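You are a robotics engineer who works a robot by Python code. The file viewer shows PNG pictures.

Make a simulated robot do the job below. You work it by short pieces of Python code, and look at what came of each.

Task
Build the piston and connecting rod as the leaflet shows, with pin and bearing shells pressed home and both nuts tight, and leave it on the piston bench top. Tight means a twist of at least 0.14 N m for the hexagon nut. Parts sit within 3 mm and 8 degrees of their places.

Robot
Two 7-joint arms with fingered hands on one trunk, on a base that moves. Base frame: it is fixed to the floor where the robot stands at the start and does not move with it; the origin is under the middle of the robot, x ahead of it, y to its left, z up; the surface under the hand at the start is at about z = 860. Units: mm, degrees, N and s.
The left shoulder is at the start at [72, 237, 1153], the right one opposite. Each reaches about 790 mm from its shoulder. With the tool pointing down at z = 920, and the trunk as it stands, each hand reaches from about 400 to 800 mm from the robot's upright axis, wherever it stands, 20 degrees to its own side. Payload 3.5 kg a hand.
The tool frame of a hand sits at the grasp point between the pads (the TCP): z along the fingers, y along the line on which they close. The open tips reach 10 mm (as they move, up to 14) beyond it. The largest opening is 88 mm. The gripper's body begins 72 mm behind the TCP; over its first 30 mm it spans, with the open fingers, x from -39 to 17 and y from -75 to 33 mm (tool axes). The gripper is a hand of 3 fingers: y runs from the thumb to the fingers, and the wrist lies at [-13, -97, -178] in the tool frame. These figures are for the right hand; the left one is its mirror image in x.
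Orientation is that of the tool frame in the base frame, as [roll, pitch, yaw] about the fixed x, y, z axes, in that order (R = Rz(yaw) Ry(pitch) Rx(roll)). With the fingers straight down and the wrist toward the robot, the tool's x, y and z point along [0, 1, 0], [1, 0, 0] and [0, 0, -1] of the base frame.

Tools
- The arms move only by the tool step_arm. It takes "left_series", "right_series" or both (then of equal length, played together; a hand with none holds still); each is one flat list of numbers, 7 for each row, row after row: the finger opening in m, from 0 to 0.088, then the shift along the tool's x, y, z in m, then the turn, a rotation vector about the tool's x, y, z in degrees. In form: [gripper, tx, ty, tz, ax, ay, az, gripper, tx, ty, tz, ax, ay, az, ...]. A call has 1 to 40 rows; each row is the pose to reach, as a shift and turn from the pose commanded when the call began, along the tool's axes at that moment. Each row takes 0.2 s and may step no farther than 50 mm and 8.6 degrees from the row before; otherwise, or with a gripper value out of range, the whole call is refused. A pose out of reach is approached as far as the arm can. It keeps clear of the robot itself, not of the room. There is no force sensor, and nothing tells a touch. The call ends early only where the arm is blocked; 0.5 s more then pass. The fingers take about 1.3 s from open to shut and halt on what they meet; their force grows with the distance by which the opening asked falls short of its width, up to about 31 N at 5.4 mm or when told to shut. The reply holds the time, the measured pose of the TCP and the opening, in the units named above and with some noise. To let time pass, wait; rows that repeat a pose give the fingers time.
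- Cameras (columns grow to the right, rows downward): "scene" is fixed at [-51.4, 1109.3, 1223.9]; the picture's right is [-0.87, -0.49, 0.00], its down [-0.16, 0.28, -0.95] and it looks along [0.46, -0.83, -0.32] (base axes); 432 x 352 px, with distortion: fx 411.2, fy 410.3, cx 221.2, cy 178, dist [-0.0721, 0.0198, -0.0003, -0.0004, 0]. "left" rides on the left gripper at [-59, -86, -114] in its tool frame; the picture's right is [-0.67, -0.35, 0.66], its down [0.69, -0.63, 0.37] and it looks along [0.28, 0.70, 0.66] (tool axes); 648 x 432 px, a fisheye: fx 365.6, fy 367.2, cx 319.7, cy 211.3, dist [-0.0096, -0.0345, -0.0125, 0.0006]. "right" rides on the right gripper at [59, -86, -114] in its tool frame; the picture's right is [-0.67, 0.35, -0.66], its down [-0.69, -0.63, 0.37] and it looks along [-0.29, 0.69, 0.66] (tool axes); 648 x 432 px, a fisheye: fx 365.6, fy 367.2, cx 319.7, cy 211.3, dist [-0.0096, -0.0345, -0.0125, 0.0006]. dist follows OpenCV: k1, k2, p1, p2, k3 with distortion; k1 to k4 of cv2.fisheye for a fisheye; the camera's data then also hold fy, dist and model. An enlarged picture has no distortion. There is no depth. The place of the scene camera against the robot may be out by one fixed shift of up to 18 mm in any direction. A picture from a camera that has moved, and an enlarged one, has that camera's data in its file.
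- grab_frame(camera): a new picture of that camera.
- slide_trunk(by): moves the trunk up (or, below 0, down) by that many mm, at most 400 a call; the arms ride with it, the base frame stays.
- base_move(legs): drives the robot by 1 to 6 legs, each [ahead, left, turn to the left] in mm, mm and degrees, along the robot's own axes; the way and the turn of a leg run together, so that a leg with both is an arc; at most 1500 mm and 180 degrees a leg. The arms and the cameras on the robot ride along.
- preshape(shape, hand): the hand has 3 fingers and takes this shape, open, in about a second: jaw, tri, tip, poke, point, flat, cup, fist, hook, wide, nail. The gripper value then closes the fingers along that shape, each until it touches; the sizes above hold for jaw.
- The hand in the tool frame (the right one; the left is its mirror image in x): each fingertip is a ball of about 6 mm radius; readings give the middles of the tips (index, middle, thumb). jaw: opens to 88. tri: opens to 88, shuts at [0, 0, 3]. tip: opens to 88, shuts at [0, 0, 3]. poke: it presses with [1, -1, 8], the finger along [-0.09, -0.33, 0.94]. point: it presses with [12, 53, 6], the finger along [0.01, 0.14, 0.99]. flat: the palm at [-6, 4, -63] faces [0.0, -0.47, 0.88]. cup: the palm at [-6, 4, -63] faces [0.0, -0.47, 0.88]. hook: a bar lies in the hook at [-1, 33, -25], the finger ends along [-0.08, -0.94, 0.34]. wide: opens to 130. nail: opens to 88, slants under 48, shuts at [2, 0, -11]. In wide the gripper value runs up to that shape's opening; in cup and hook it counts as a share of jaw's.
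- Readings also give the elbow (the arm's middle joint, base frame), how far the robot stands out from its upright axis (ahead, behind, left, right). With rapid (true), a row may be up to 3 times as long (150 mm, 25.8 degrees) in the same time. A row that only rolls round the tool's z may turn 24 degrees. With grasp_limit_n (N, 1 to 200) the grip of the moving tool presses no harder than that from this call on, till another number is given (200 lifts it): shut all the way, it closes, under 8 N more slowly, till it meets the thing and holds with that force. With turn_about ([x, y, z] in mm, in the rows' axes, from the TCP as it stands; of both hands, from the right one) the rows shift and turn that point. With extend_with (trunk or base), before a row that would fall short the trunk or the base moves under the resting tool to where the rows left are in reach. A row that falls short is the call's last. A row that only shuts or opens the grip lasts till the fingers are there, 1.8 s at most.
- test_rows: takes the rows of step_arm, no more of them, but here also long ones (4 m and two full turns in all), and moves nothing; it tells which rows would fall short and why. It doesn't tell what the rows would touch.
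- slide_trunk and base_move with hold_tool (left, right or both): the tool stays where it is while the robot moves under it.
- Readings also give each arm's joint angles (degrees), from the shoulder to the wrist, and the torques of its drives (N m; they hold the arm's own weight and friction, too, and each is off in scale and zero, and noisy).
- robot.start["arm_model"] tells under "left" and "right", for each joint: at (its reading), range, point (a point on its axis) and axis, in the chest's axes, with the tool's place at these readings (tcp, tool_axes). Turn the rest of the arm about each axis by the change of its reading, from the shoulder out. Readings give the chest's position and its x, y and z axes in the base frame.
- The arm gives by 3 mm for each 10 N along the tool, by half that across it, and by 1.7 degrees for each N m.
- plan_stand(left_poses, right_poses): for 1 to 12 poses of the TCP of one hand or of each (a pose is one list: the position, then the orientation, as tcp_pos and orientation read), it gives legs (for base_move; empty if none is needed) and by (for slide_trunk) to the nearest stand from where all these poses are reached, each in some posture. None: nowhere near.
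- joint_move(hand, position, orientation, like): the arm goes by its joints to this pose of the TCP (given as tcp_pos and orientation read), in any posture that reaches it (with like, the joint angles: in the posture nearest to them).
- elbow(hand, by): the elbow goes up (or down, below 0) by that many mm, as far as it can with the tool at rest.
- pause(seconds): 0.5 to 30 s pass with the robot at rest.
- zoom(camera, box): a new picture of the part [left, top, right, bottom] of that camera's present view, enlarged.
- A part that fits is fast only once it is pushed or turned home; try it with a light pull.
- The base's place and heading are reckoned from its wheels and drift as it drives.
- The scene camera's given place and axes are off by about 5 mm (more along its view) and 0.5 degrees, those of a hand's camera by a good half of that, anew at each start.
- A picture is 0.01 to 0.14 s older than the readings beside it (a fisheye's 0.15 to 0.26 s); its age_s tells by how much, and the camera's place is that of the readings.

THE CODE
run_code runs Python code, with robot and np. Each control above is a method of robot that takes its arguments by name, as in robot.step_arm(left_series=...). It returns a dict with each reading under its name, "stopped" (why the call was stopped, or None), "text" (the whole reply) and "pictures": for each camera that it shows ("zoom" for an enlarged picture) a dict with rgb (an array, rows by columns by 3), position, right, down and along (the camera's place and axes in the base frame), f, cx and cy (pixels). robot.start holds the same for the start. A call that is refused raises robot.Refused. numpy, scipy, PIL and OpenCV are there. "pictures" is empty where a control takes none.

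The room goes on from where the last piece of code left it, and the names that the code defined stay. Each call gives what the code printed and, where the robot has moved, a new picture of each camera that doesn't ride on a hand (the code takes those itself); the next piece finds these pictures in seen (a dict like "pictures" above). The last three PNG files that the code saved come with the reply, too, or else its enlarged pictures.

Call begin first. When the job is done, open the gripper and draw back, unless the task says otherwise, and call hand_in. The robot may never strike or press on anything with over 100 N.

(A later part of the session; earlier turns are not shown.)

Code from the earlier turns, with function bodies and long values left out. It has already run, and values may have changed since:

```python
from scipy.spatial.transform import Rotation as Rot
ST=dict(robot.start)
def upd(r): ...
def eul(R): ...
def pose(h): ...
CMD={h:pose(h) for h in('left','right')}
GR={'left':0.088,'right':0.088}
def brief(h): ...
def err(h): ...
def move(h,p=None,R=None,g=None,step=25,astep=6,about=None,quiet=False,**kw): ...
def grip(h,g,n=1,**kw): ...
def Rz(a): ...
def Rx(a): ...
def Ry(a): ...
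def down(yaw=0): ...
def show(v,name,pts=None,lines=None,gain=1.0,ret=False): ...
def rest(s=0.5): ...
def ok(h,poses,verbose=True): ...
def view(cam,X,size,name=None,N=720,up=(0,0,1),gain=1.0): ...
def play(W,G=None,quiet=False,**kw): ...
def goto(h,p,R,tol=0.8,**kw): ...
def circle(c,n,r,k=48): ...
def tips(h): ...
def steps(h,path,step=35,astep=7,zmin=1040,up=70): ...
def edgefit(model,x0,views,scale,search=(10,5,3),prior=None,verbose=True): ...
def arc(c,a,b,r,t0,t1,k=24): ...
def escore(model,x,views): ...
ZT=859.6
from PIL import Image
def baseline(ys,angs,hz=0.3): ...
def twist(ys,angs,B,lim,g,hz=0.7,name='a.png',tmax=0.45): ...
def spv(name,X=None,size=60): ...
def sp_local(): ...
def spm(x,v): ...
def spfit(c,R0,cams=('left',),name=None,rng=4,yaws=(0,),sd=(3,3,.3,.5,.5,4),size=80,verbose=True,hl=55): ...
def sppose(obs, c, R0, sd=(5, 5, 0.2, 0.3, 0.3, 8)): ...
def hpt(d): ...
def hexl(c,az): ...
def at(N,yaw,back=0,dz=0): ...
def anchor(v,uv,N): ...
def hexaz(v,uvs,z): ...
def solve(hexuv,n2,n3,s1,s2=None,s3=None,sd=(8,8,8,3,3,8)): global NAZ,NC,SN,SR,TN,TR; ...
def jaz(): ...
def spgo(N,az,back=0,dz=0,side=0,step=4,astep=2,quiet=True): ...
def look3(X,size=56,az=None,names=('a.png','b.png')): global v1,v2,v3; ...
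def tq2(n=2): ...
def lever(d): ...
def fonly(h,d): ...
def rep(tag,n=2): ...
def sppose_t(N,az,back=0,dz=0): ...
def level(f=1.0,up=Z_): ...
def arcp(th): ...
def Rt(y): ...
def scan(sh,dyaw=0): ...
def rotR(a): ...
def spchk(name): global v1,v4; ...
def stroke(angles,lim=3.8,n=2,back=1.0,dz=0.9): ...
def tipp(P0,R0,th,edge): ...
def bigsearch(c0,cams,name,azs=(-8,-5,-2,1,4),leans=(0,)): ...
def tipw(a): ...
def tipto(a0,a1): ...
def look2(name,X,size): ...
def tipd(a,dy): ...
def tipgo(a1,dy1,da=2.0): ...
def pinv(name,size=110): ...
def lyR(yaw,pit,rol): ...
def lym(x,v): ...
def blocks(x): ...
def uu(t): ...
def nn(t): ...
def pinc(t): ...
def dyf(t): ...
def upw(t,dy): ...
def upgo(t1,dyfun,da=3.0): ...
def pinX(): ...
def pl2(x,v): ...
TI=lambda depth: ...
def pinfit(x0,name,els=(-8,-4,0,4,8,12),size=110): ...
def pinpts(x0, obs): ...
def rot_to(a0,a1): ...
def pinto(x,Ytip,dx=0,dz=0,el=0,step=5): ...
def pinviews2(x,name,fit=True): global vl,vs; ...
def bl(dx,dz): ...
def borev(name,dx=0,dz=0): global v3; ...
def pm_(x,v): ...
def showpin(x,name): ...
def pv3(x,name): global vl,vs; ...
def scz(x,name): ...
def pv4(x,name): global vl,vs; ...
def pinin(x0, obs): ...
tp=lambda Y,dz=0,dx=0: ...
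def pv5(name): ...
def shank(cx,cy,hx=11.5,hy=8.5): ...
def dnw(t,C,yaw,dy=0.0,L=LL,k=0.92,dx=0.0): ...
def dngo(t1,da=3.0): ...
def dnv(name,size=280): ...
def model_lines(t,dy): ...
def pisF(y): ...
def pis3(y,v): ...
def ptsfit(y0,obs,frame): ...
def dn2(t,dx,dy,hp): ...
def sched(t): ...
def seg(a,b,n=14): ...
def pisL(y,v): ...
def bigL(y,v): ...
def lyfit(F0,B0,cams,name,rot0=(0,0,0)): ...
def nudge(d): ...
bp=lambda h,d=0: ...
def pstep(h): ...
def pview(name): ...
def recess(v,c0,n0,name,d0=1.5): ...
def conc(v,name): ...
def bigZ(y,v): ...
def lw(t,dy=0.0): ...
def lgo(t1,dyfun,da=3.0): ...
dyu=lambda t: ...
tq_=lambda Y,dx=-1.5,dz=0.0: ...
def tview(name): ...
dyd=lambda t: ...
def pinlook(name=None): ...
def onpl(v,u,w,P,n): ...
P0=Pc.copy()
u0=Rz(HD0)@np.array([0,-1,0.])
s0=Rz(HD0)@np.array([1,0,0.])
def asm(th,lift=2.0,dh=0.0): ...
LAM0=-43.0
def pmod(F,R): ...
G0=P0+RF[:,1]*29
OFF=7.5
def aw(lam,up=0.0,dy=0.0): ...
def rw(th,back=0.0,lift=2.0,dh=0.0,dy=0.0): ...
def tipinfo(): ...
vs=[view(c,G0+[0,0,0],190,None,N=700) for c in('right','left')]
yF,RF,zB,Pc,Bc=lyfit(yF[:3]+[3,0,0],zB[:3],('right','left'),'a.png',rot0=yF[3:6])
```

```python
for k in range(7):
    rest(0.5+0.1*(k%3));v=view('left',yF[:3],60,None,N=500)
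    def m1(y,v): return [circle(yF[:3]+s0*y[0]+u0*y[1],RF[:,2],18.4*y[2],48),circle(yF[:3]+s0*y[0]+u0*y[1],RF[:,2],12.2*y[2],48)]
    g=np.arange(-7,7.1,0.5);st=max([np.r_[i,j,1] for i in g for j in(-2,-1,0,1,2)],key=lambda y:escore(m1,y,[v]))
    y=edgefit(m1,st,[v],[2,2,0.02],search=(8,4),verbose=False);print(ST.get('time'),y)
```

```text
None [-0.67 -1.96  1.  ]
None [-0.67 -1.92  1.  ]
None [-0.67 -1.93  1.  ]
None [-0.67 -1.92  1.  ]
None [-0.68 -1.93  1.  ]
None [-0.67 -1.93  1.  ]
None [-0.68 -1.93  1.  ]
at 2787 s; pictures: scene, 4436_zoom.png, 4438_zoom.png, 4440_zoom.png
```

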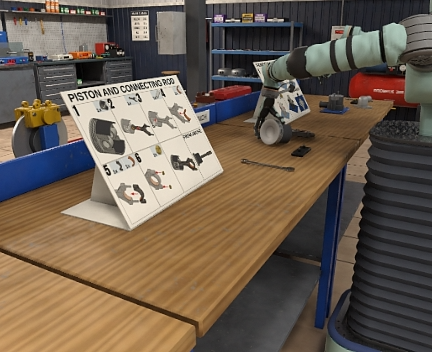

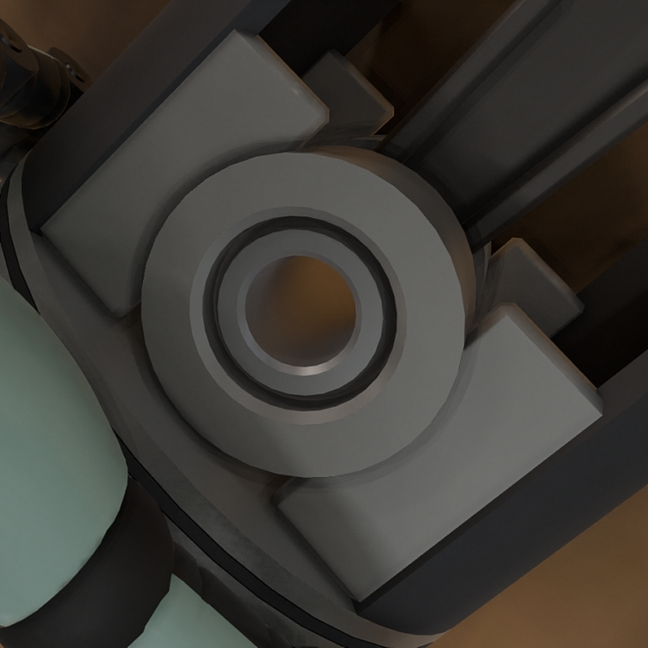

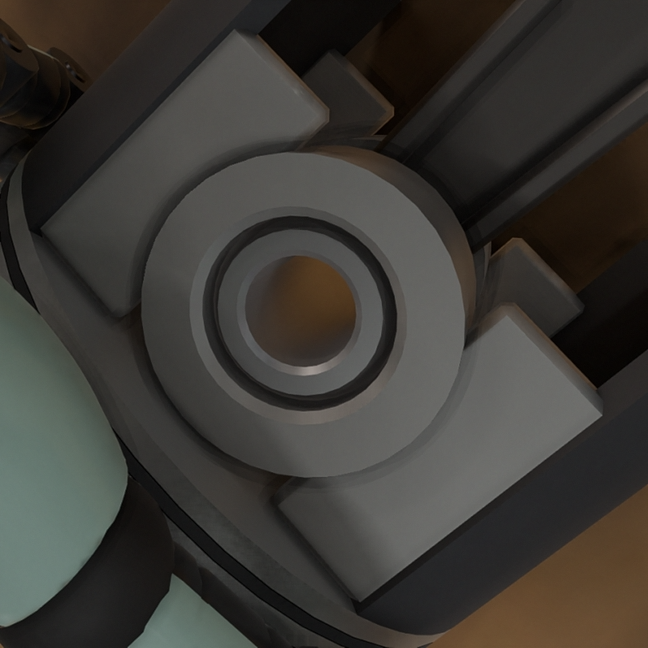

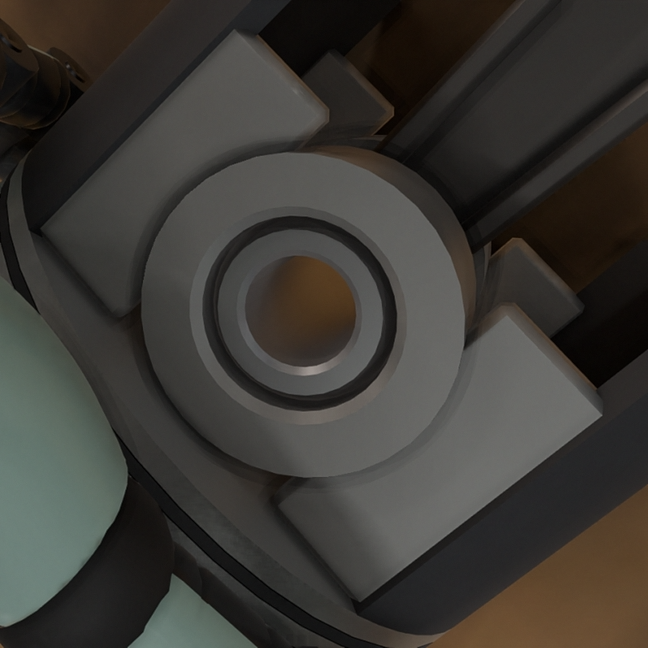

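```python
P0=Pc+[0,0.8,0];G0=P0+RF[:,1]*29;LAM0=-44.0;print(P0)
W=[aw(LAM0)]
if ok('left',W+[rw(t) for t in(6,12,30,45,60,75,90)]):
    r=move('left',*W[0],step=4,astep=2.5,quiet=True);rest(0.5);print(r['stopped'],brief('left'),err('left'));tipinfo()
    e,_=err('left');print(e)
    grip('left',94,2,quiet=True,grasp_limit_n=25);tipinfo();print(brief('left'))
    grip('left',90,2,quiet=True);tipinfo();print(brief('left'))
    grip('left',78,3,quiet=True);rest(0.6);tipinfo();print(brief('left'),err('left'))
v=view('scene',G0+[0,0,20],220,None,N=700);v2=view('left',G0+[0,-20,0],190,None,N=700)
Image.fromarray(np.hstack([show(v,None,gain=1.5,ret=True),show(v2,None,gain=1.5,ret=True)])).save('a.png')
```

```text
[ 501.   -257.87  900.07]
None left: [515.2, -236.7, 911.6] [-136.1, -11.8, 71.6] open 101.9 q [82.2, 10.3, -73.4, 41.8, 110.1, -112.1, 66.2] (array([ 1. , -2.2,  0.6]), array([ 0.1, -0.1, -0.1]))
  tips r [57.4 58.4 58. ] ax [-7.8  6.1 -2.6] height [14.6 14.8 93.1]
[ 1.  -2.2  0.6]
  tips r [53.5 54.8 54.1] ax [-7.4  6.3 -1.1] height [14.9 15.7 89.1]
left: [515.3, -236.7, 911.6] [-136.1, -11.8, 71.6] open 91.9 q [82.2, 10.3, -73.4, 41.8, 110.2, -112.1, 66.2]
  tips r [51.8 51.8 52.2] ax [-7.4  5.5 -2. ] height [15.1 17.3 86.7]
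left: [515.1, -236.6, 911.8] [-136.1, -11.6, 71.7] open 89.7 q [82.2, 10.4, -73.4, 41.8, 110.2, -112.1, 66.2]
  tips r [49.2 49.7 47.4] ax [-8.5  6.2 -3.2] height [16.3 17.6 82.8]
left: [516.2, -237.1, 910.6] [-136.3, -11.7, 71.5] open 85.8 q [82.3, 10.4, -73.3, 41.8, 110.1, -112.0, 66.2] (array([ 2. , -2.6, -0.4]), array([-0. , -0.3, -0.3]))
at 2792 s; pictures: scene, a.png
```

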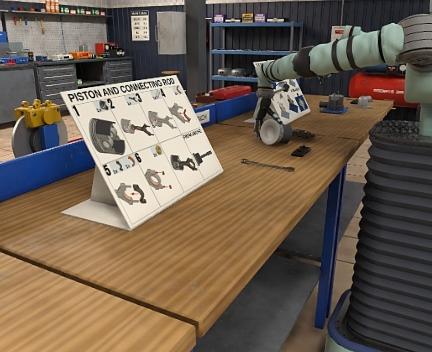

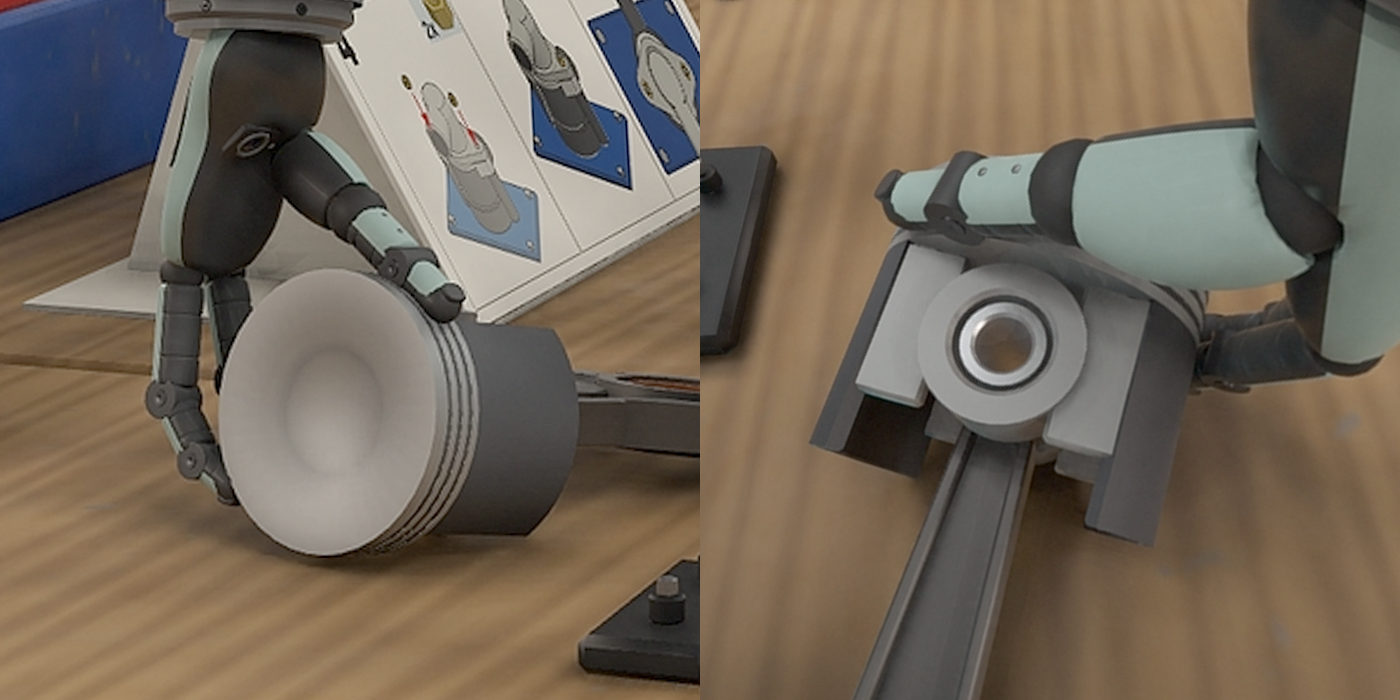

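```python
RS=[0.0]
def rgo(t1,da=2.5,**kw):
    n=max(1,int(np.ceil(abs(t1-RS[0])/da)));W=[rw(RS[0]+(t1-RS[0])*k/n,**kw) for k in range(1,n+1)]
    if not ok('left',W): return None
    r=play({'left':W},{'left':[GR['left']]*len(W)});RS[0]=t1;return r
def rlook(name='a.png'):
    rest(0.6);P,hd,inc=asm(RS[0]);C=P+Rz(hd)@np.array([0,-70,-5.])
    vs=[view('scene',C,300,None,N=560),view('right',C,290,None,N=560),view('left',C,290,None,N=560)]
    Image.fromarray(np.hstack([show(v,None,gain=1.5,ret=True) for v in vs])).save(name);print('tip heights',tips('left')[:,2]-ZT)
rgo(12,da=1.5);rlook('a.png')
if ST['left_opening' if 'left_opening' in ST else [k for k in ST if k.startswith('left') and 'open' in k][0]]>82:
    rgo(40);rlook('b.png')
```

```text
left: [514.1, -237.3, 915.6] [-147.7, -10.5, 70.5] open 85.8 q [80.3, 21.6, -75.2, 65.8, 101.1, -102.4, 72.9] err (array([ 0.6, -2.9, -2.7]), array([-0.1,  0.4,  0.1]))
tip heights [27.46 28.79 80.13]
left: [512.2, -235.3, 922.3] [-175.4, -4.5, 65.0] open 83.0 q [69.7, 37.0, -71.5, 96.1, 68.0, -79.5, 75.0] err (array([-0.7, -2. ,  5.9]), array([ 0.3,  0.5, -0.2]))
tip heights [53.85 56.74 66.26]
at 2798 s; pictures: scene, a.png, b.png
```

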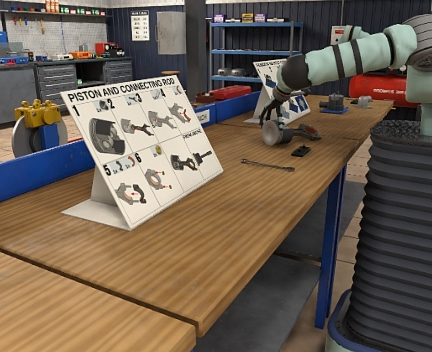

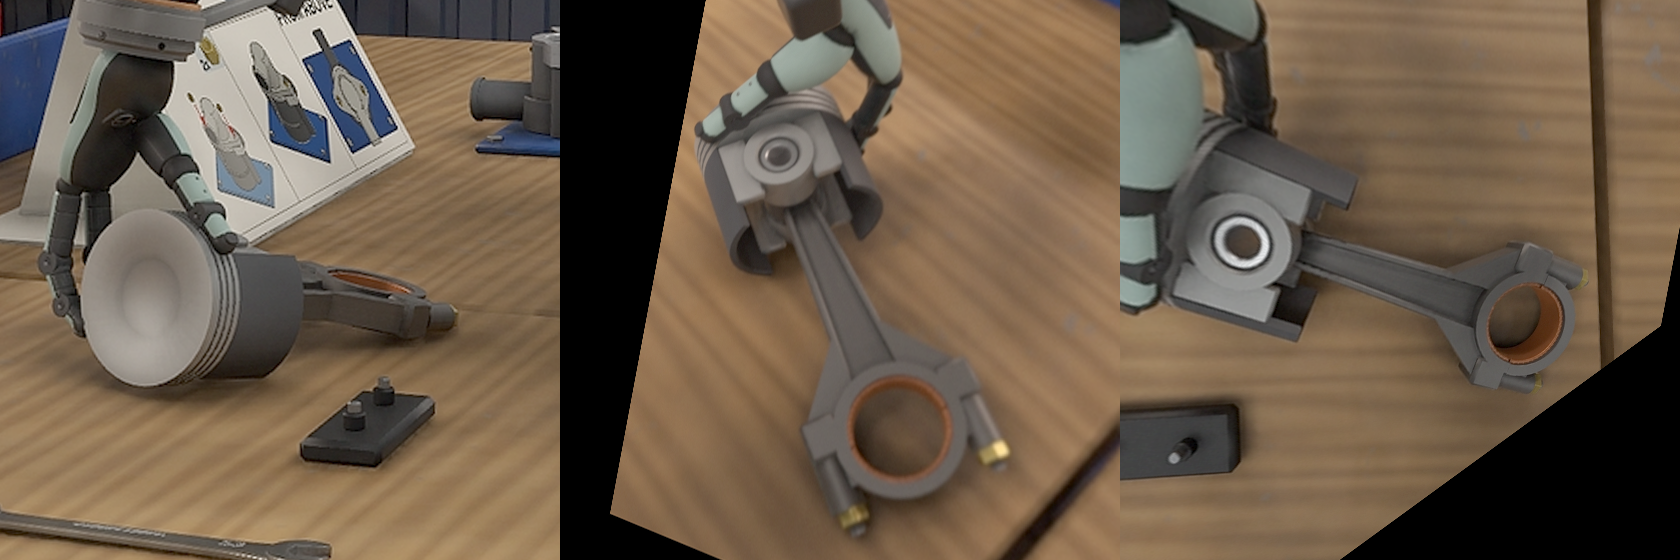

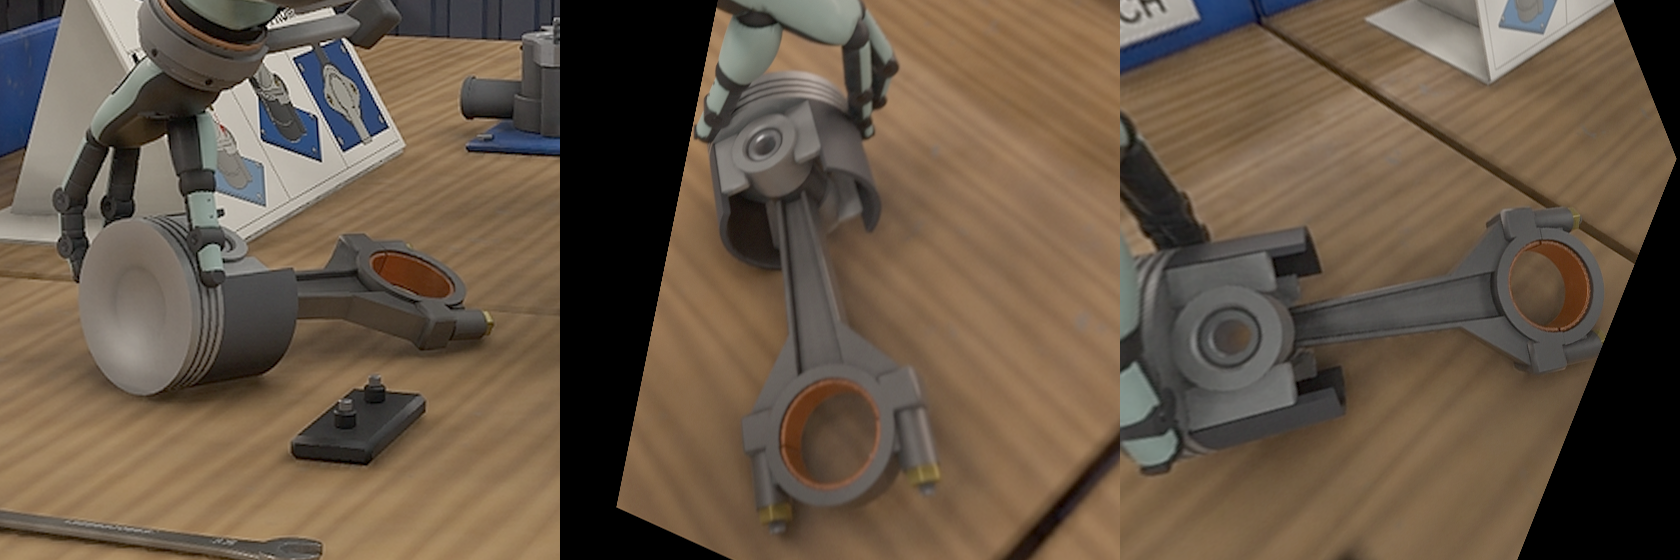

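```python
for k in range(3):
    rest(0.5);print(brief('left'),err('left')[0],ST['left_fingertips'])
print(ST['left_joint torques'])
P,hd,inc=asm(RS[0]);C=P+Rz(hd)@np.array([0,25,5.])
vs=[view('scene',C,150,None,N=560),view('right',C,150,None,N=560),view('left',C,150,None,N=560)]
Image.fromarray(np.hstack([show(v,None,gain=1.5,ret=True,pts=tips('left')) for v in vs])).save('a.png')
```

```text
left: [512.6, -236.2, 922.5] [-175.4, -4.5, 65.0] open 81.4 q [69.7, 37.0, -71.4, 96.2, 67.8, -79.4, 75.1] [-0.3 -2.9  6.1] [[-4.4, 39.2, 5.6], [8.4, 40.8, 3.6], [4.8, -50.7, 0.4]]
left: [512.5, -236.2, 922.5] [-175.4, -4.5, 65.0] open 81.4 q [69.7, 37.0, -71.4, 96.2, 67.8, -79.4, 75.1] [-0.4 -2.9  6.1] [[-4.4, 39.2, 5.6], [8.4, 40.8, 3.6], [4.8, -50.7, 0.4]]
left: [512.5, -236.2, 922.5] [-175.4, -4.5, 65.0] open 81.7 q [69.7, 37.0, -71.4, 96.2, 67.8, -79.4, 75.1] [-0.4 -2.9  6.1] [[-4.4, 39.2, 5.6], [8.4, 40.8, 3.6], [4.8, -50.7, 0.4]]
[6.57, 3.42, 1.24, 0.42, -0.25, -0.19, -0.07]
at 2799 s; pictures: scene, a.png
```

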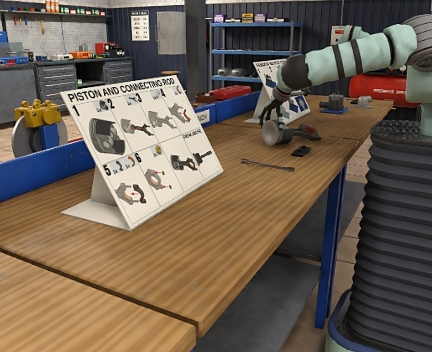

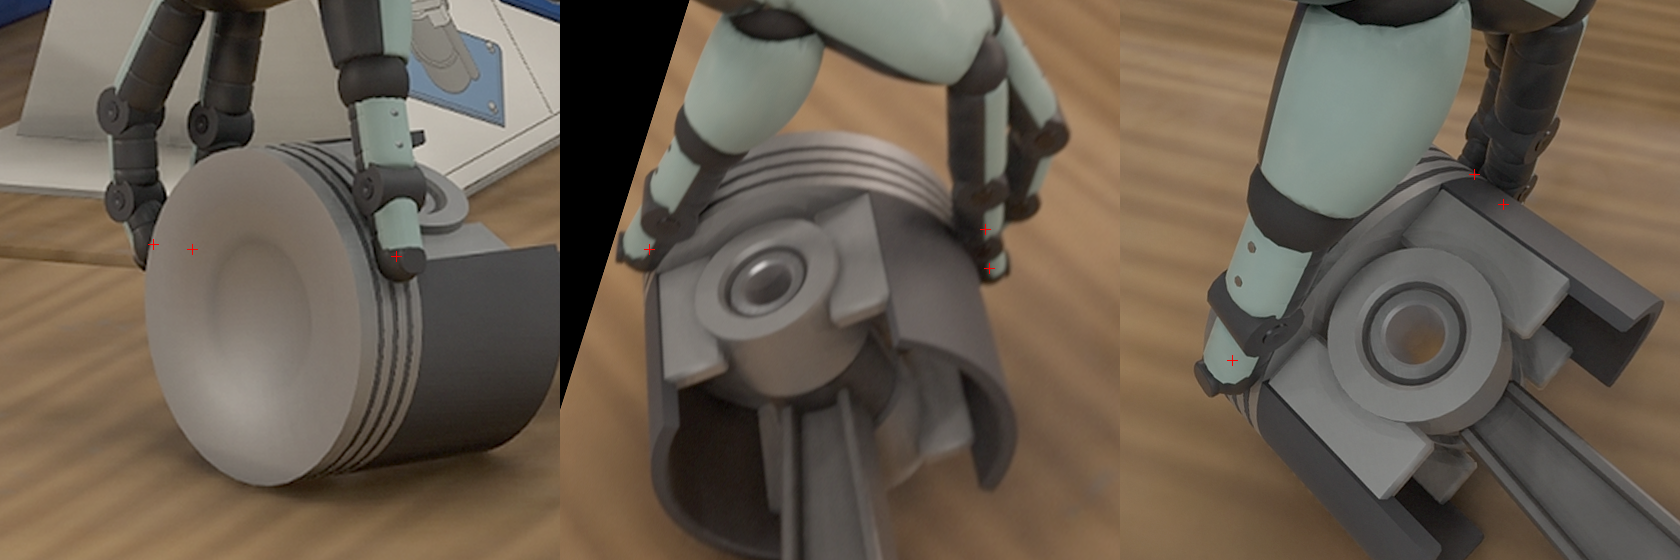

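```python
def pinaxis(th0,cams=('right','left'),name=None,P=None,hd=None):
    P_,hd_,inc=asm(th0);P=P_-[0,0,2] if P is None else P;hd=hd_ if hd is None else hd
    def fr(y): 
        R=Rz(y[3])@Rx(y[4])@Ry(-y[5]);return y[:3],R
    def m(y,v):
        C,R=fr(y);F=C+R[:,2]*36.2;f=lambda Q:F+np.array(Q,float)@R.T
        L=[circle(F,R[:,2],18.4,40),circle(F,R[:,2],12.2,32)]
        for s in(-1,1):
            L.append(f(seg([s*29.1,16,-2.8],[s*29.1,-14,-2.8])));L.append(f(seg([s*27,-17.3,-2.8],[s*17,-17.3,-2.8],8)))
        for s in(0,180): L.append(arc(C-R[:,1]*31.1,R[:,0],R[:,2],45.0,s-46,s+46))
        return L
    vs=[view(c,P,140,None,N=620) for c in cams]
    S=Rz(hd)
    st=max([np.r_[P+S@[i,j,0],hd+a,0,th0+b] for i in np.arange(-9,9.1,1.5) for j in(-4,-2,0,2,4) for a in(-4,0,4) for b in(-12,-9,-6,-3,0,3)],key=lambda y:escore(m,y,vs))
    y=edgefit(m,st,vs,[2,2,1,3,3,3],search=(12,6,3),verbose=False)
    if name: Image.fromarray(np.hstack([show(v,None,gain=1.6,ret=True,lines=[(L,0) for L in m(y,v)]) for v in vs])).save(name)
    print('piston',y);return y
yP=pinaxis(40,name='a.png')
R_=Rz(yP[3])@Rx(yP[4]);print((tips('left')-yP[:3])@R_)
```

```text
piston [ 493.54 -252.78  904.46  -27.95    2.13   22.67]
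[[ 47.74  22.15   8.18]
 [ 48.85  34.93  10.57]
 [-41.75  26.23  21.11]]
at 2799 s; pictures: a.png
```

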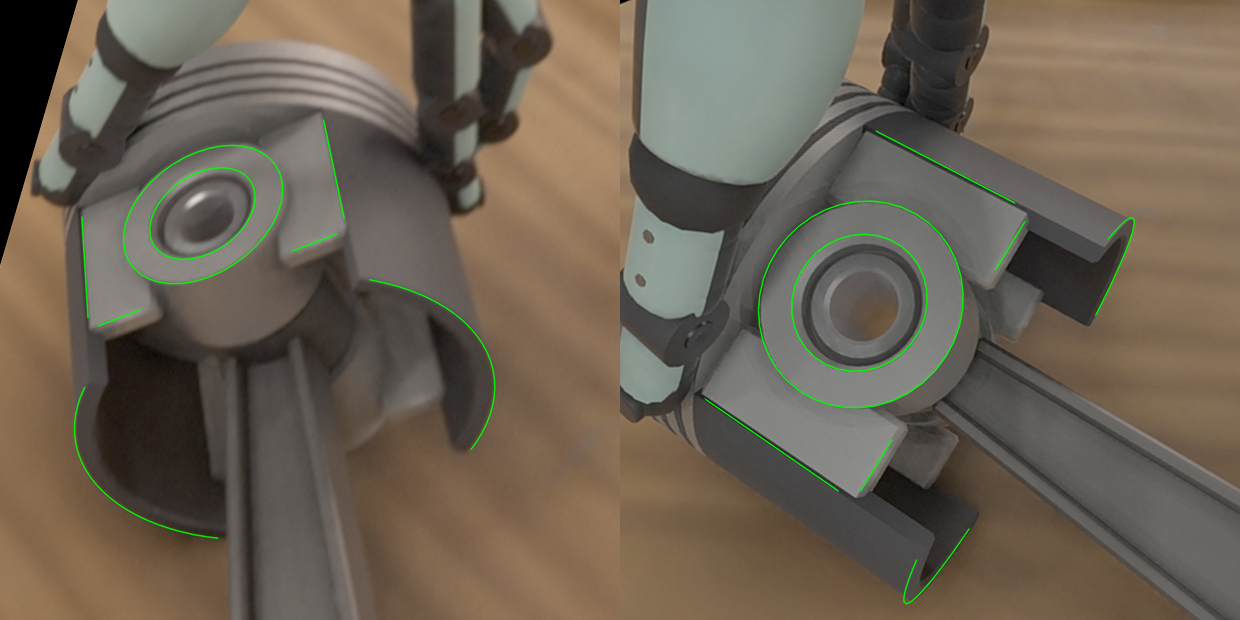

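```python
def pw(P,hd,lam,off=3.0,inc=0.0,ax=31.0,dy=0.0):
    A=Rz(hd)@Rx(inc);u=A@np.array([0,-1,0.]);R=A@down(0)@Rx(-lam)
    return P-u*ax-R[:,2]*off-R[:,0]*2+R[:,1]*dy,R
tg=pw(yP[:3],yP[3]+1,-4,3.0,2.5);print(tg[0],CMD['left'][0],pose('left')[0])
grip('left',78,2,grasp_limit_n=6);rest(0.5);print(brief('left'),err('left')[0],ST['left_fingertips'])
r=move('left',*tg,step=1.2,astep=0.5);rest(0.6);print(brief('left'),err('left')[0],ST['left_fingertips'])
yP=pinaxis(25,name='a.png',P=yP[:3],hd=yP[3])
R_=Rz(yP[3])@Rx(yP[4]);print((tips('left')-yP[:3])@R_)
```

```text
[ 506.79 -227.17  908.71] [ 512.93 -233.26  916.41] [ 512.5 -236.2  922.5]
left: [511.5, -235.2, 920.6] [-175.5, -4.5, 64.9] open 81.3 q [69.5, 37.0, -71.5, 96.3, 67.4, -79.2, 75.1] err (array([-1.4, -1.9,  4.2]), array([ 0.3,  0.4, -0.3]))
left: [513.6, -236.4, 920.1] [-175.9, -4.4, 65.1] open 82.6 q [69.2, 37.0, -71.5, 96.4, 66.6, -78.9, 75.5] [ 0.7 -3.1  3.7] [[-5.2, 45.1, 4.0], [10.1, 44.4, 2.9], [0.3, -51.2, 0.6]]
left: [509.5, -229.9, 914.4] [-176.9, -3.0, 63.3] open 85.2 q [67.3, 39.1, -71.0, 98.4, 64.8, -75.3, 72.9] err (array([ 2.7, -2.7,  5.7]), array([ 0. , -1. ,  0.2]))
left: [509.7, -230.3, 914.3] [-176.6, -2.5, 63.3] open 85.2 q [67.3, 39.0, -70.9, 98.0, 65.4, -74.9, 72.3] [ 2.9 -3.1  5.6] [[-5.3, 49.0, 1.9], [9.5, 48.8, 1.9], [2.8, -49.1, 0.5]]
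piston [ 496.61 -255.48  902.23  -25.61    4.22   14.74]
[[ 49.62  22.81   5.37]
 [ 49.7   37.6    4.94]
 [-48.06  32.97  12.21]]
at 2803 s; pictures: scene, a.png
```

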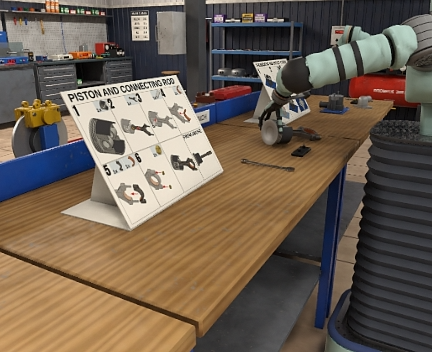

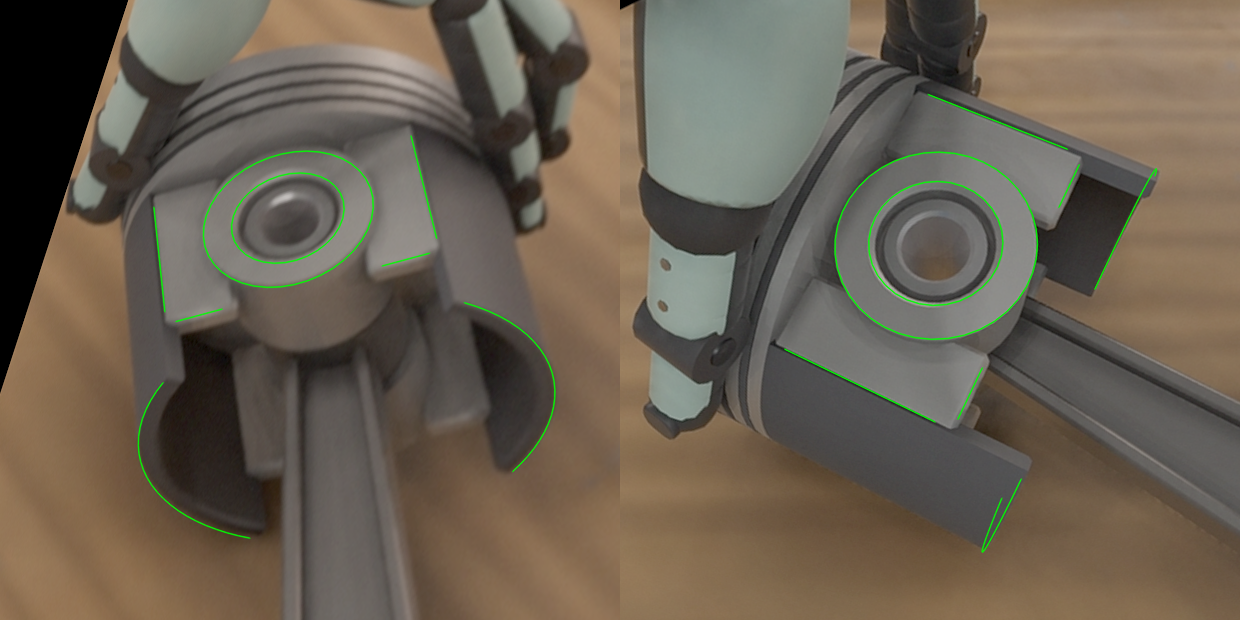

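```python
p,R=CMD['left'];move('left',p+[1.5,-1,4.5],R,step=1.5,quiet=True,grasp_limit_n=20);rest(0.5);print(brief('left'),err('left')[0])
def bigfit(B0,th0,hd0,cams=('right','left'),name=None,inc0=4.0):
    def m(y,v):
        R=Rz(y[3])@Rx(y[4])@Ry(-y[5]);C=y[:3];sg=np.sign((v['position']-C)@R[:,2]);F=C+R[:,2]*10.5*sg;f=lambda Q:F+np.array(Q,float)@R.T
        L=[circle(F,R[:,2],31.4,48),circle(F,R[:,2],24.6,40)]
        for s in(-1,1):
            L.append(f(seg([s*42.6,2,0],[s*42.6,16,0],8)));L.append(f(seg([s*33,0.3,0],[s*41,0.3,0],5)));L.append(f(seg([s*29,17.8,0],[s*41,17.8,0],6)))
        return L
    vs=[view(c,B0,140,None,N=620) for c in cams];g=np.arange(-12,12.1,2)
    st=max([np.r_[B0+[i,j,0],hd0,inc0,th0+b] for i in g for j in g for b in(-5,0,5)],key=lambda y:escore(m,y,vs))
    st=max([st+[i,j,k,a,0,0] for i in(-1,0,1) for j in(-1,0,1) for k in(-2,0,2) for a in(-6,-3,0,3,6)],key=lambda y:escore(m,y,vs))
    y=edgefit(m,st,vs,[2,2,2,3,3,3],search=(12,6,3),verbose=False)
    if name: Image.fromarray(np.hstack([show(v,None,gain=1.6,ret=True,lines=[(L,0) for L in m(y,v)]) for v in vs])).save(name)
    print('big end',y);return y
yB=bigfit(np.array([444.,-394,882]),15,-21,name='a.png',inc0=7)
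upd(robot.preshape(shape='hook',hand='right'));print(brief('right'),ST['right_fingertips'])
```

```text
left: [510.3, -231.4, 915.8] [-176.2, -2.6, 63.5] open 84.6 q [67.6, 38.9, -70.9, 97.7, 66.1, -75.3, 72.4] [ 2.  -3.2  2.6]
big end [ 431.9  -386.56  884.03  -14.06    7.94   20.81]
right: [429.4, -532.6, 1059.0] [-180.0, -0.5, 84.9] open 39.9 q [44.3, 72.9, -29.7, 133.6, 88.9, -107.9, 101.7] [[6.3, 28.5, -12.6], [-8.8, 32.9, -6.1], [41.3, 40.6, -34.7]]
at 2807 s; pictures: scene, a.png
```

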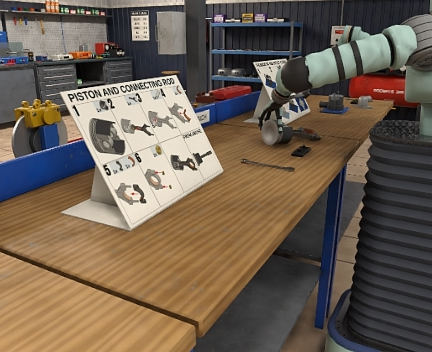

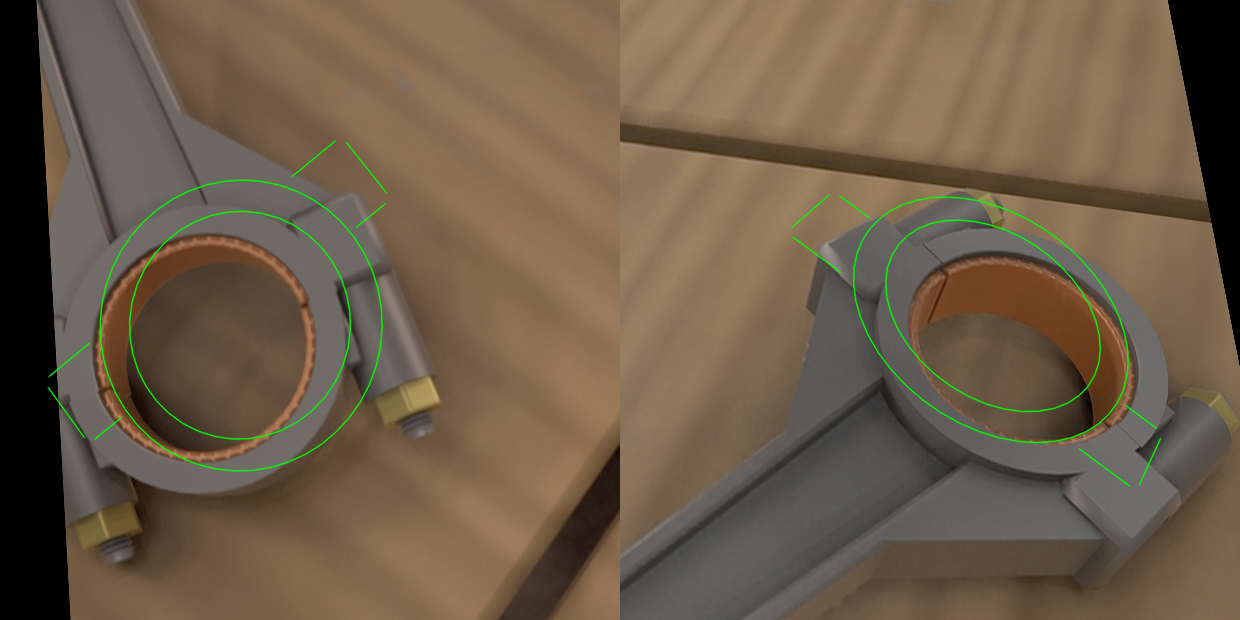

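```python
yB=bigfit(np.array([424.,-389,880]),14,-28,name='a.png',inc0=7)
t,R=pose('right')
vs=[view('right',t+R@[0,30,-25],130,None,N=600),view('scene',t+R@[0,10,-50],220,None,N=600),view('left',t+R@[0,10,-50],220,None,N=600)]
Image.fromarray(np.hstack([show(v,None,gain=1.5,ret=True,pts=tips('right'))[:,20:580] for v in vs])).save('b.png')
```

```text
big end [ 422.77 -382.81  880.67  -31.81    8.5    12.53]
at 2807 s; pictures: a.png, b.png
```

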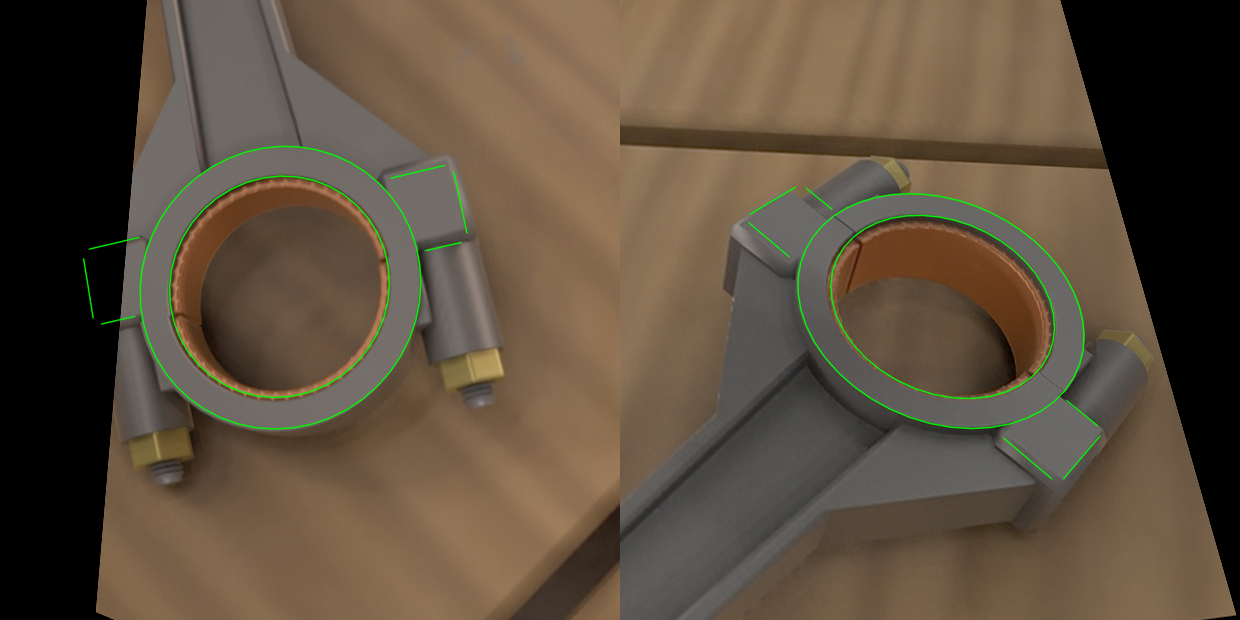

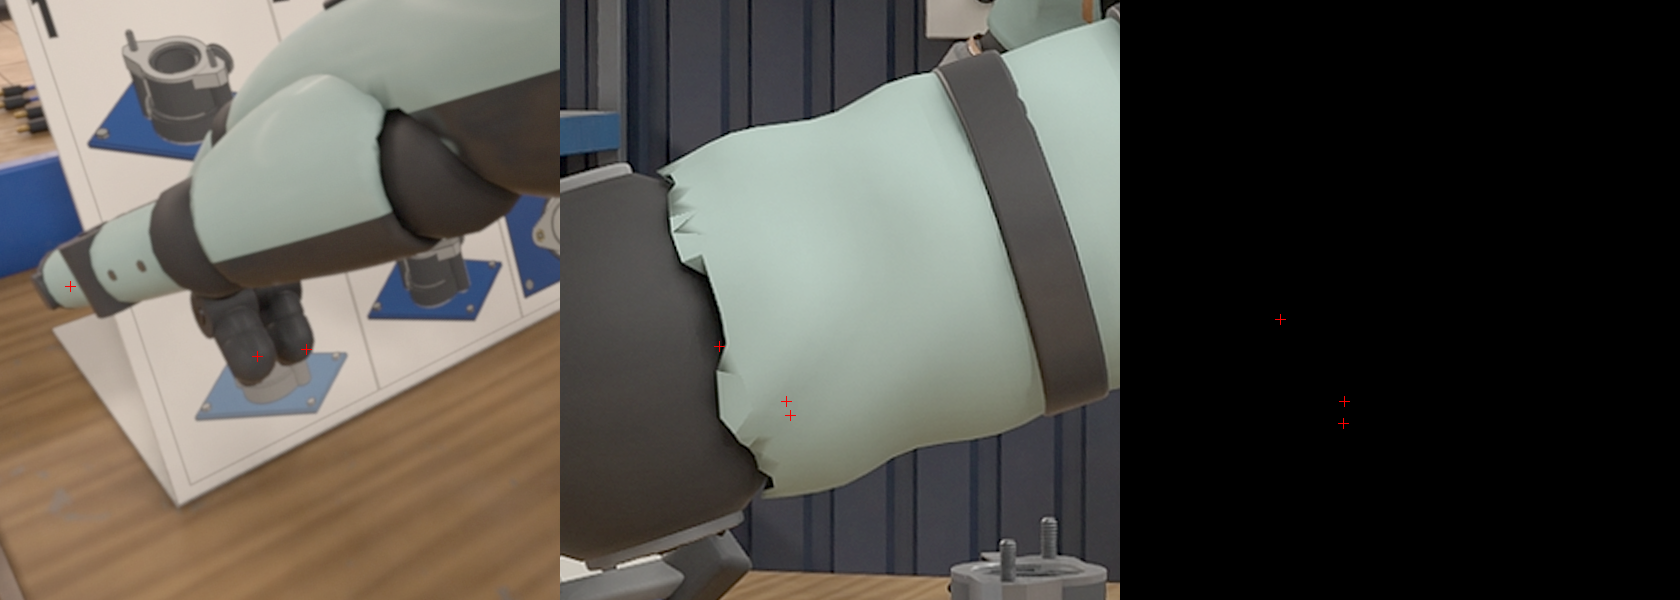

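```python
GR['right']=0.088
def rollon(dth,dz=0.0,dinc=0.0,dhd=0.0,da=2.0,rr=45.0):
    p,R=CMD['left'];S=Rz(yP[3]);s=S@[1,0,0.];ax=S@Rx(yP[4])@np.array([0,1,0.]);C=yP[:3].copy()
    n=int(np.ceil(abs(dth)/da));W=[]
    for k in range(1,n+1):
        f=k/n;Q=Rz(dhd*f)@Rot.from_rotvec(s*dinc*f,degrees=True).as_matrix()@Rot.from_rotvec(-ax*dth*f,degrees=True).as_matrix()
        W.append((C-s*rr*np.radians(dth*f)+[0,0,dz*f]+Q@(p-C),Q@R))
    if not ok('left',W): return None
    r=play({'left':W},{'left':[GR['left']]*len(W)});rest(0.6)
    return C-s*rr*np.radians(dth)+[0,0,dz]
C=rollon(20,dz=2.0,dinc=-2.5,dhd=-1.0)
yP=pinaxis(37,name='a.png',P=C,hd=-26.5)
R_=Rz(yP[3])@Rx(yP[4]);print((tips('left')-yP[:3])@R_,brief('left'),err('left')[0])
```

```text
left: [494.9, -219.3, 917.8] [163.8, -0.5, 62.1] open 82.3 q [52.8, 45.6, -66.2, 111.9, 33.6, -63.2, 78.8] err (array([2.7, 0.5, 4.9]), array([-0.1, -0.1,  0.6]))
piston [ 483.9  -245.02  903.58  -25.41    0.08   33.52]
[[ 42.42  21.79  22.8 ]
 [ 42.63  35.07  25.09]
 [-49.52  34.11  -1.2 ]] left: [494.5, -219.2, 917.7] [163.3, -0.5, 62.2] open 82.3 q [52.3, 45.6, -66.0, 112.1, 32.8, -63.1, 79.1] [2.3 0.6 4.8]
at 2810 s; pictures: scene, a.png
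```

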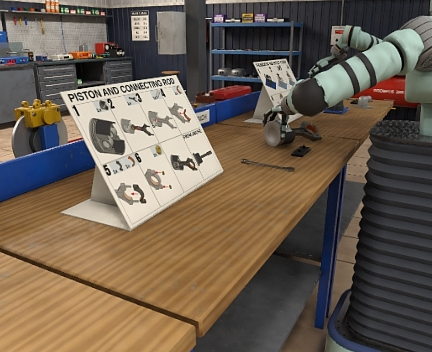

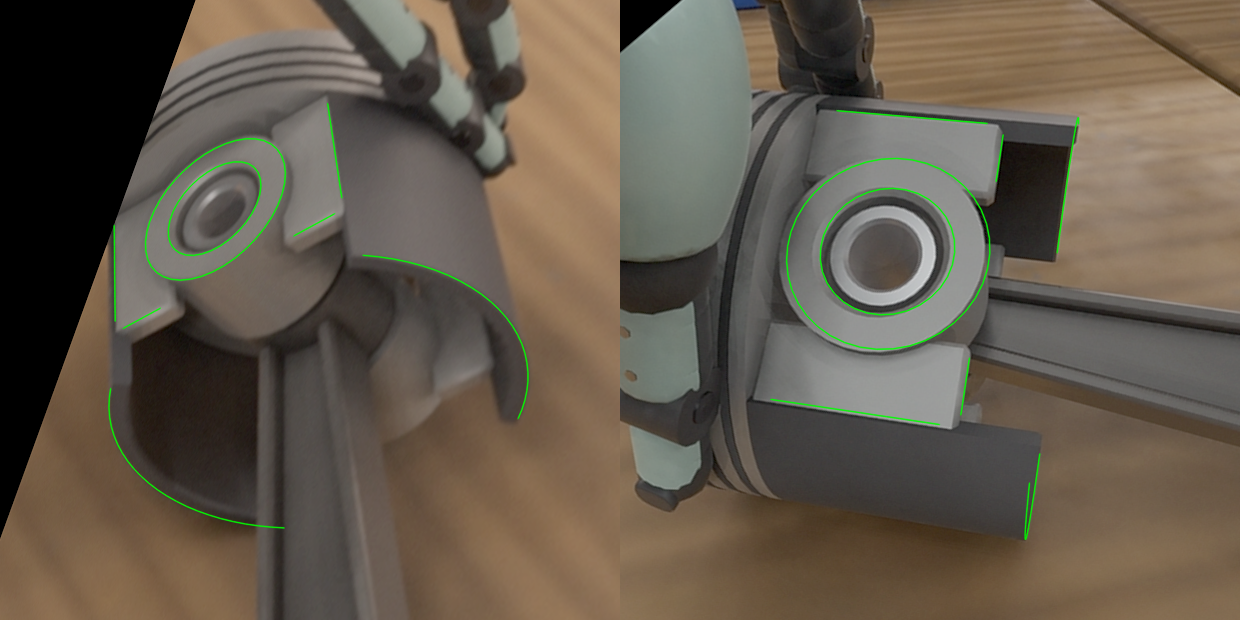

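```python
C=rollon(22,dz=0.5,dinc=0,dhd=-1.0)
yP=pinaxis(58,name='a.png',P=C,hd=-26)
R_=Rz(yP[3])@Rx(yP[4]);print((tips('left')-yP[:3])@R_,brief('left'),err('left')[0])
th=np.radians(yP[5]);B0=np.r_[(yP[:3]+Rz(-28)@[0,-150,0])[:2],ZT+43*np.sin(th)+10.5*np.cos(th)]
yB=bigfit(B0,yP[5],-28,name='b.png',inc0=2,cams=('left','scene'))
```

```text
left: [474.2, -211.1, 914.6] [141.6, -1.6, 61.1] open 84.1 q [32.7, 45.6, -59.6, 116.0, -11.4, -47.6, 87.3] err (array([0.1, 0. , 3.1]), array([-0.2, -0.3,  0.1]))
piston [ 467.86 -238.42  903.7   -27.53   -0.32   56.57]
[[ 29.99  21.11  36.69]
 [ 30.2   35.19  37.35]
 [-44.27  34.39 -20.05]] left: [474.4, -210.2, 915.3] [141.5, -1.7, 61.1] open 82.7 q [32.6, 45.7, -59.6, 116.1, -11.5, -47.5, 87.3] [0.3 0.9 3.8]
big end [ 398.91 -369.6   902.05  -28.13    2.22   53.99]
at 2813 s; pictures: scene, a.png, b.png
```

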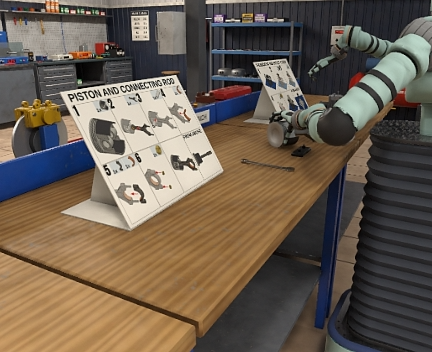

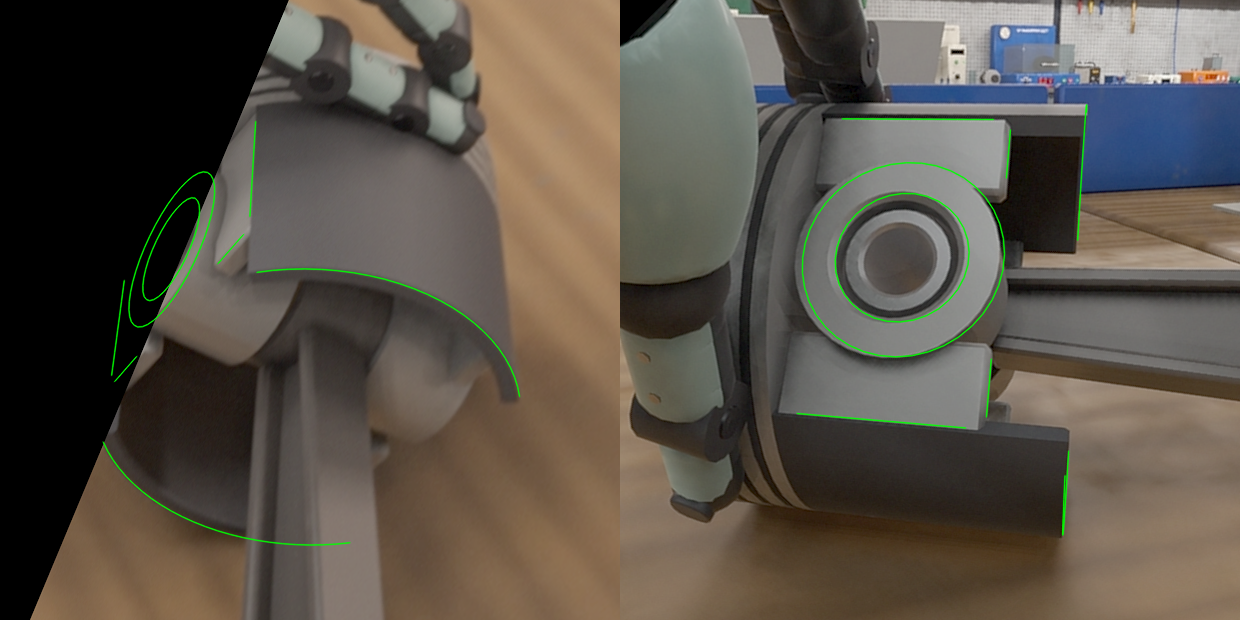

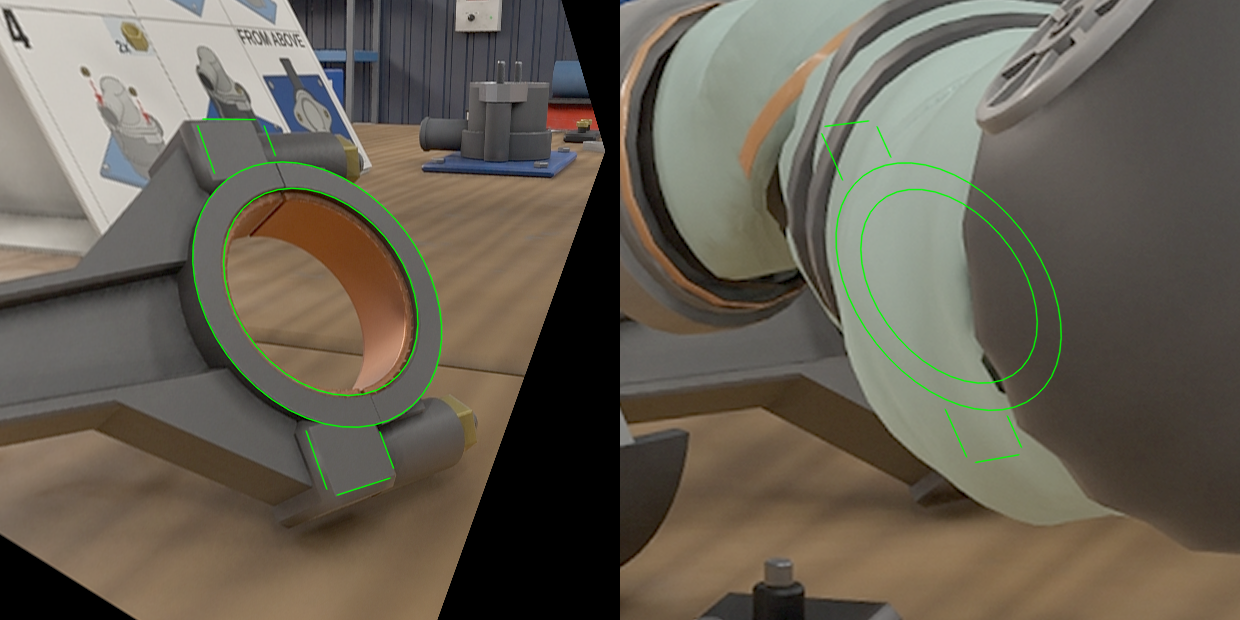

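```python
upd(robot.preshape(shape='jaw',hand='right'));GR['right']=0.088
def RBm(y): return Rz(y[3])@Rx(y[4])@Ry(-y[5])
def gw(y,back=0.0,lat=38.0,ax=12.0,dn=0.0):
    R=RBm(y);zt=-R[:,0];yt=-R[:,2];xt=np.cross(yt,zt)
    return y[:3]+R@[lat+back,ax,dn],np.c_[xt,yt,zt]
yB[2]=ZT+43*np.sin(np.radians(yB[5]))+10.5*np.cos(np.radians(yB[5]))+0.5;print(yB,gw(yB)[0],eul(gw(yB)[1]))
W=[(np.array([455,-440,1030.]),gw(yB)[1]),gw(yB,70),gw(yB,35)]
GR['right']=0.044
if ok('right',W+[gw(yB)]): steps('right',W,step=25,astep=7,zmin=0)
rest(0.6)
yB2=bigfit(yB[:3],yB[5],yB[3],name='a.png',inc0=2,cams=('left','right'))
print((tips('right')-yB2[:3])@RBm(yB2),brief('left'))
```

```text
[ 398.91 -369.6   901.06  -28.13    2.22   53.99] [ 423.7  -370.61  932.23] [-143.99   -2.22   61.87]
right: [454.5, -440.8, 1028.5] [-143.8, -2.2, 61.9] open 45.1 q [68.0, 54.3, -51.3, 100.9, 123.6, -121.5, 126.9] (array([-0.5, -0.8, -1.5]), array([0.1, 0.2, 0. ])) [288.0, -693.8, 1183.6]
right: [459.4, -391.8, 987.2] [-144.1, -2.2, 62.0] open 44.8 q [67.1, 45.4, -54.8, 97.2, 115.3, -117.9, 128.3] (array([ 0.4,  0.1, -1.6]), array([-0.1, -0.1,  0.1])) [306.4, -659.9, 1155.9]
right: [439.9, -380.9, 960.4] [-144.1, -2.3, 62.1] open 44.8 q [63.4, 43.9, -55.2, 100.6, 110.9, -116.6, 130.7] (array([-1.4,  0.4, -0.1]), array([ 0. , -0.1,  0.2])) [301.1, -655.4, 1133.1]
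big end [ 399.55 -370.92  901.76  -27.58    0.71   53.44]
[[ 68.2   15.71 -25.56]
 [ 68.45   1.71 -26.03]
 [ 67.3   10.15  31.17]] left: [474.7, -210.2, 915.4] [141.5, -1.5, 61.0] open 81.9 q [32.7, 45.7, -59.6, 116.3, -11.2, -47.7, 87.2]
at 2818 s; pictures: scene, a.png
```

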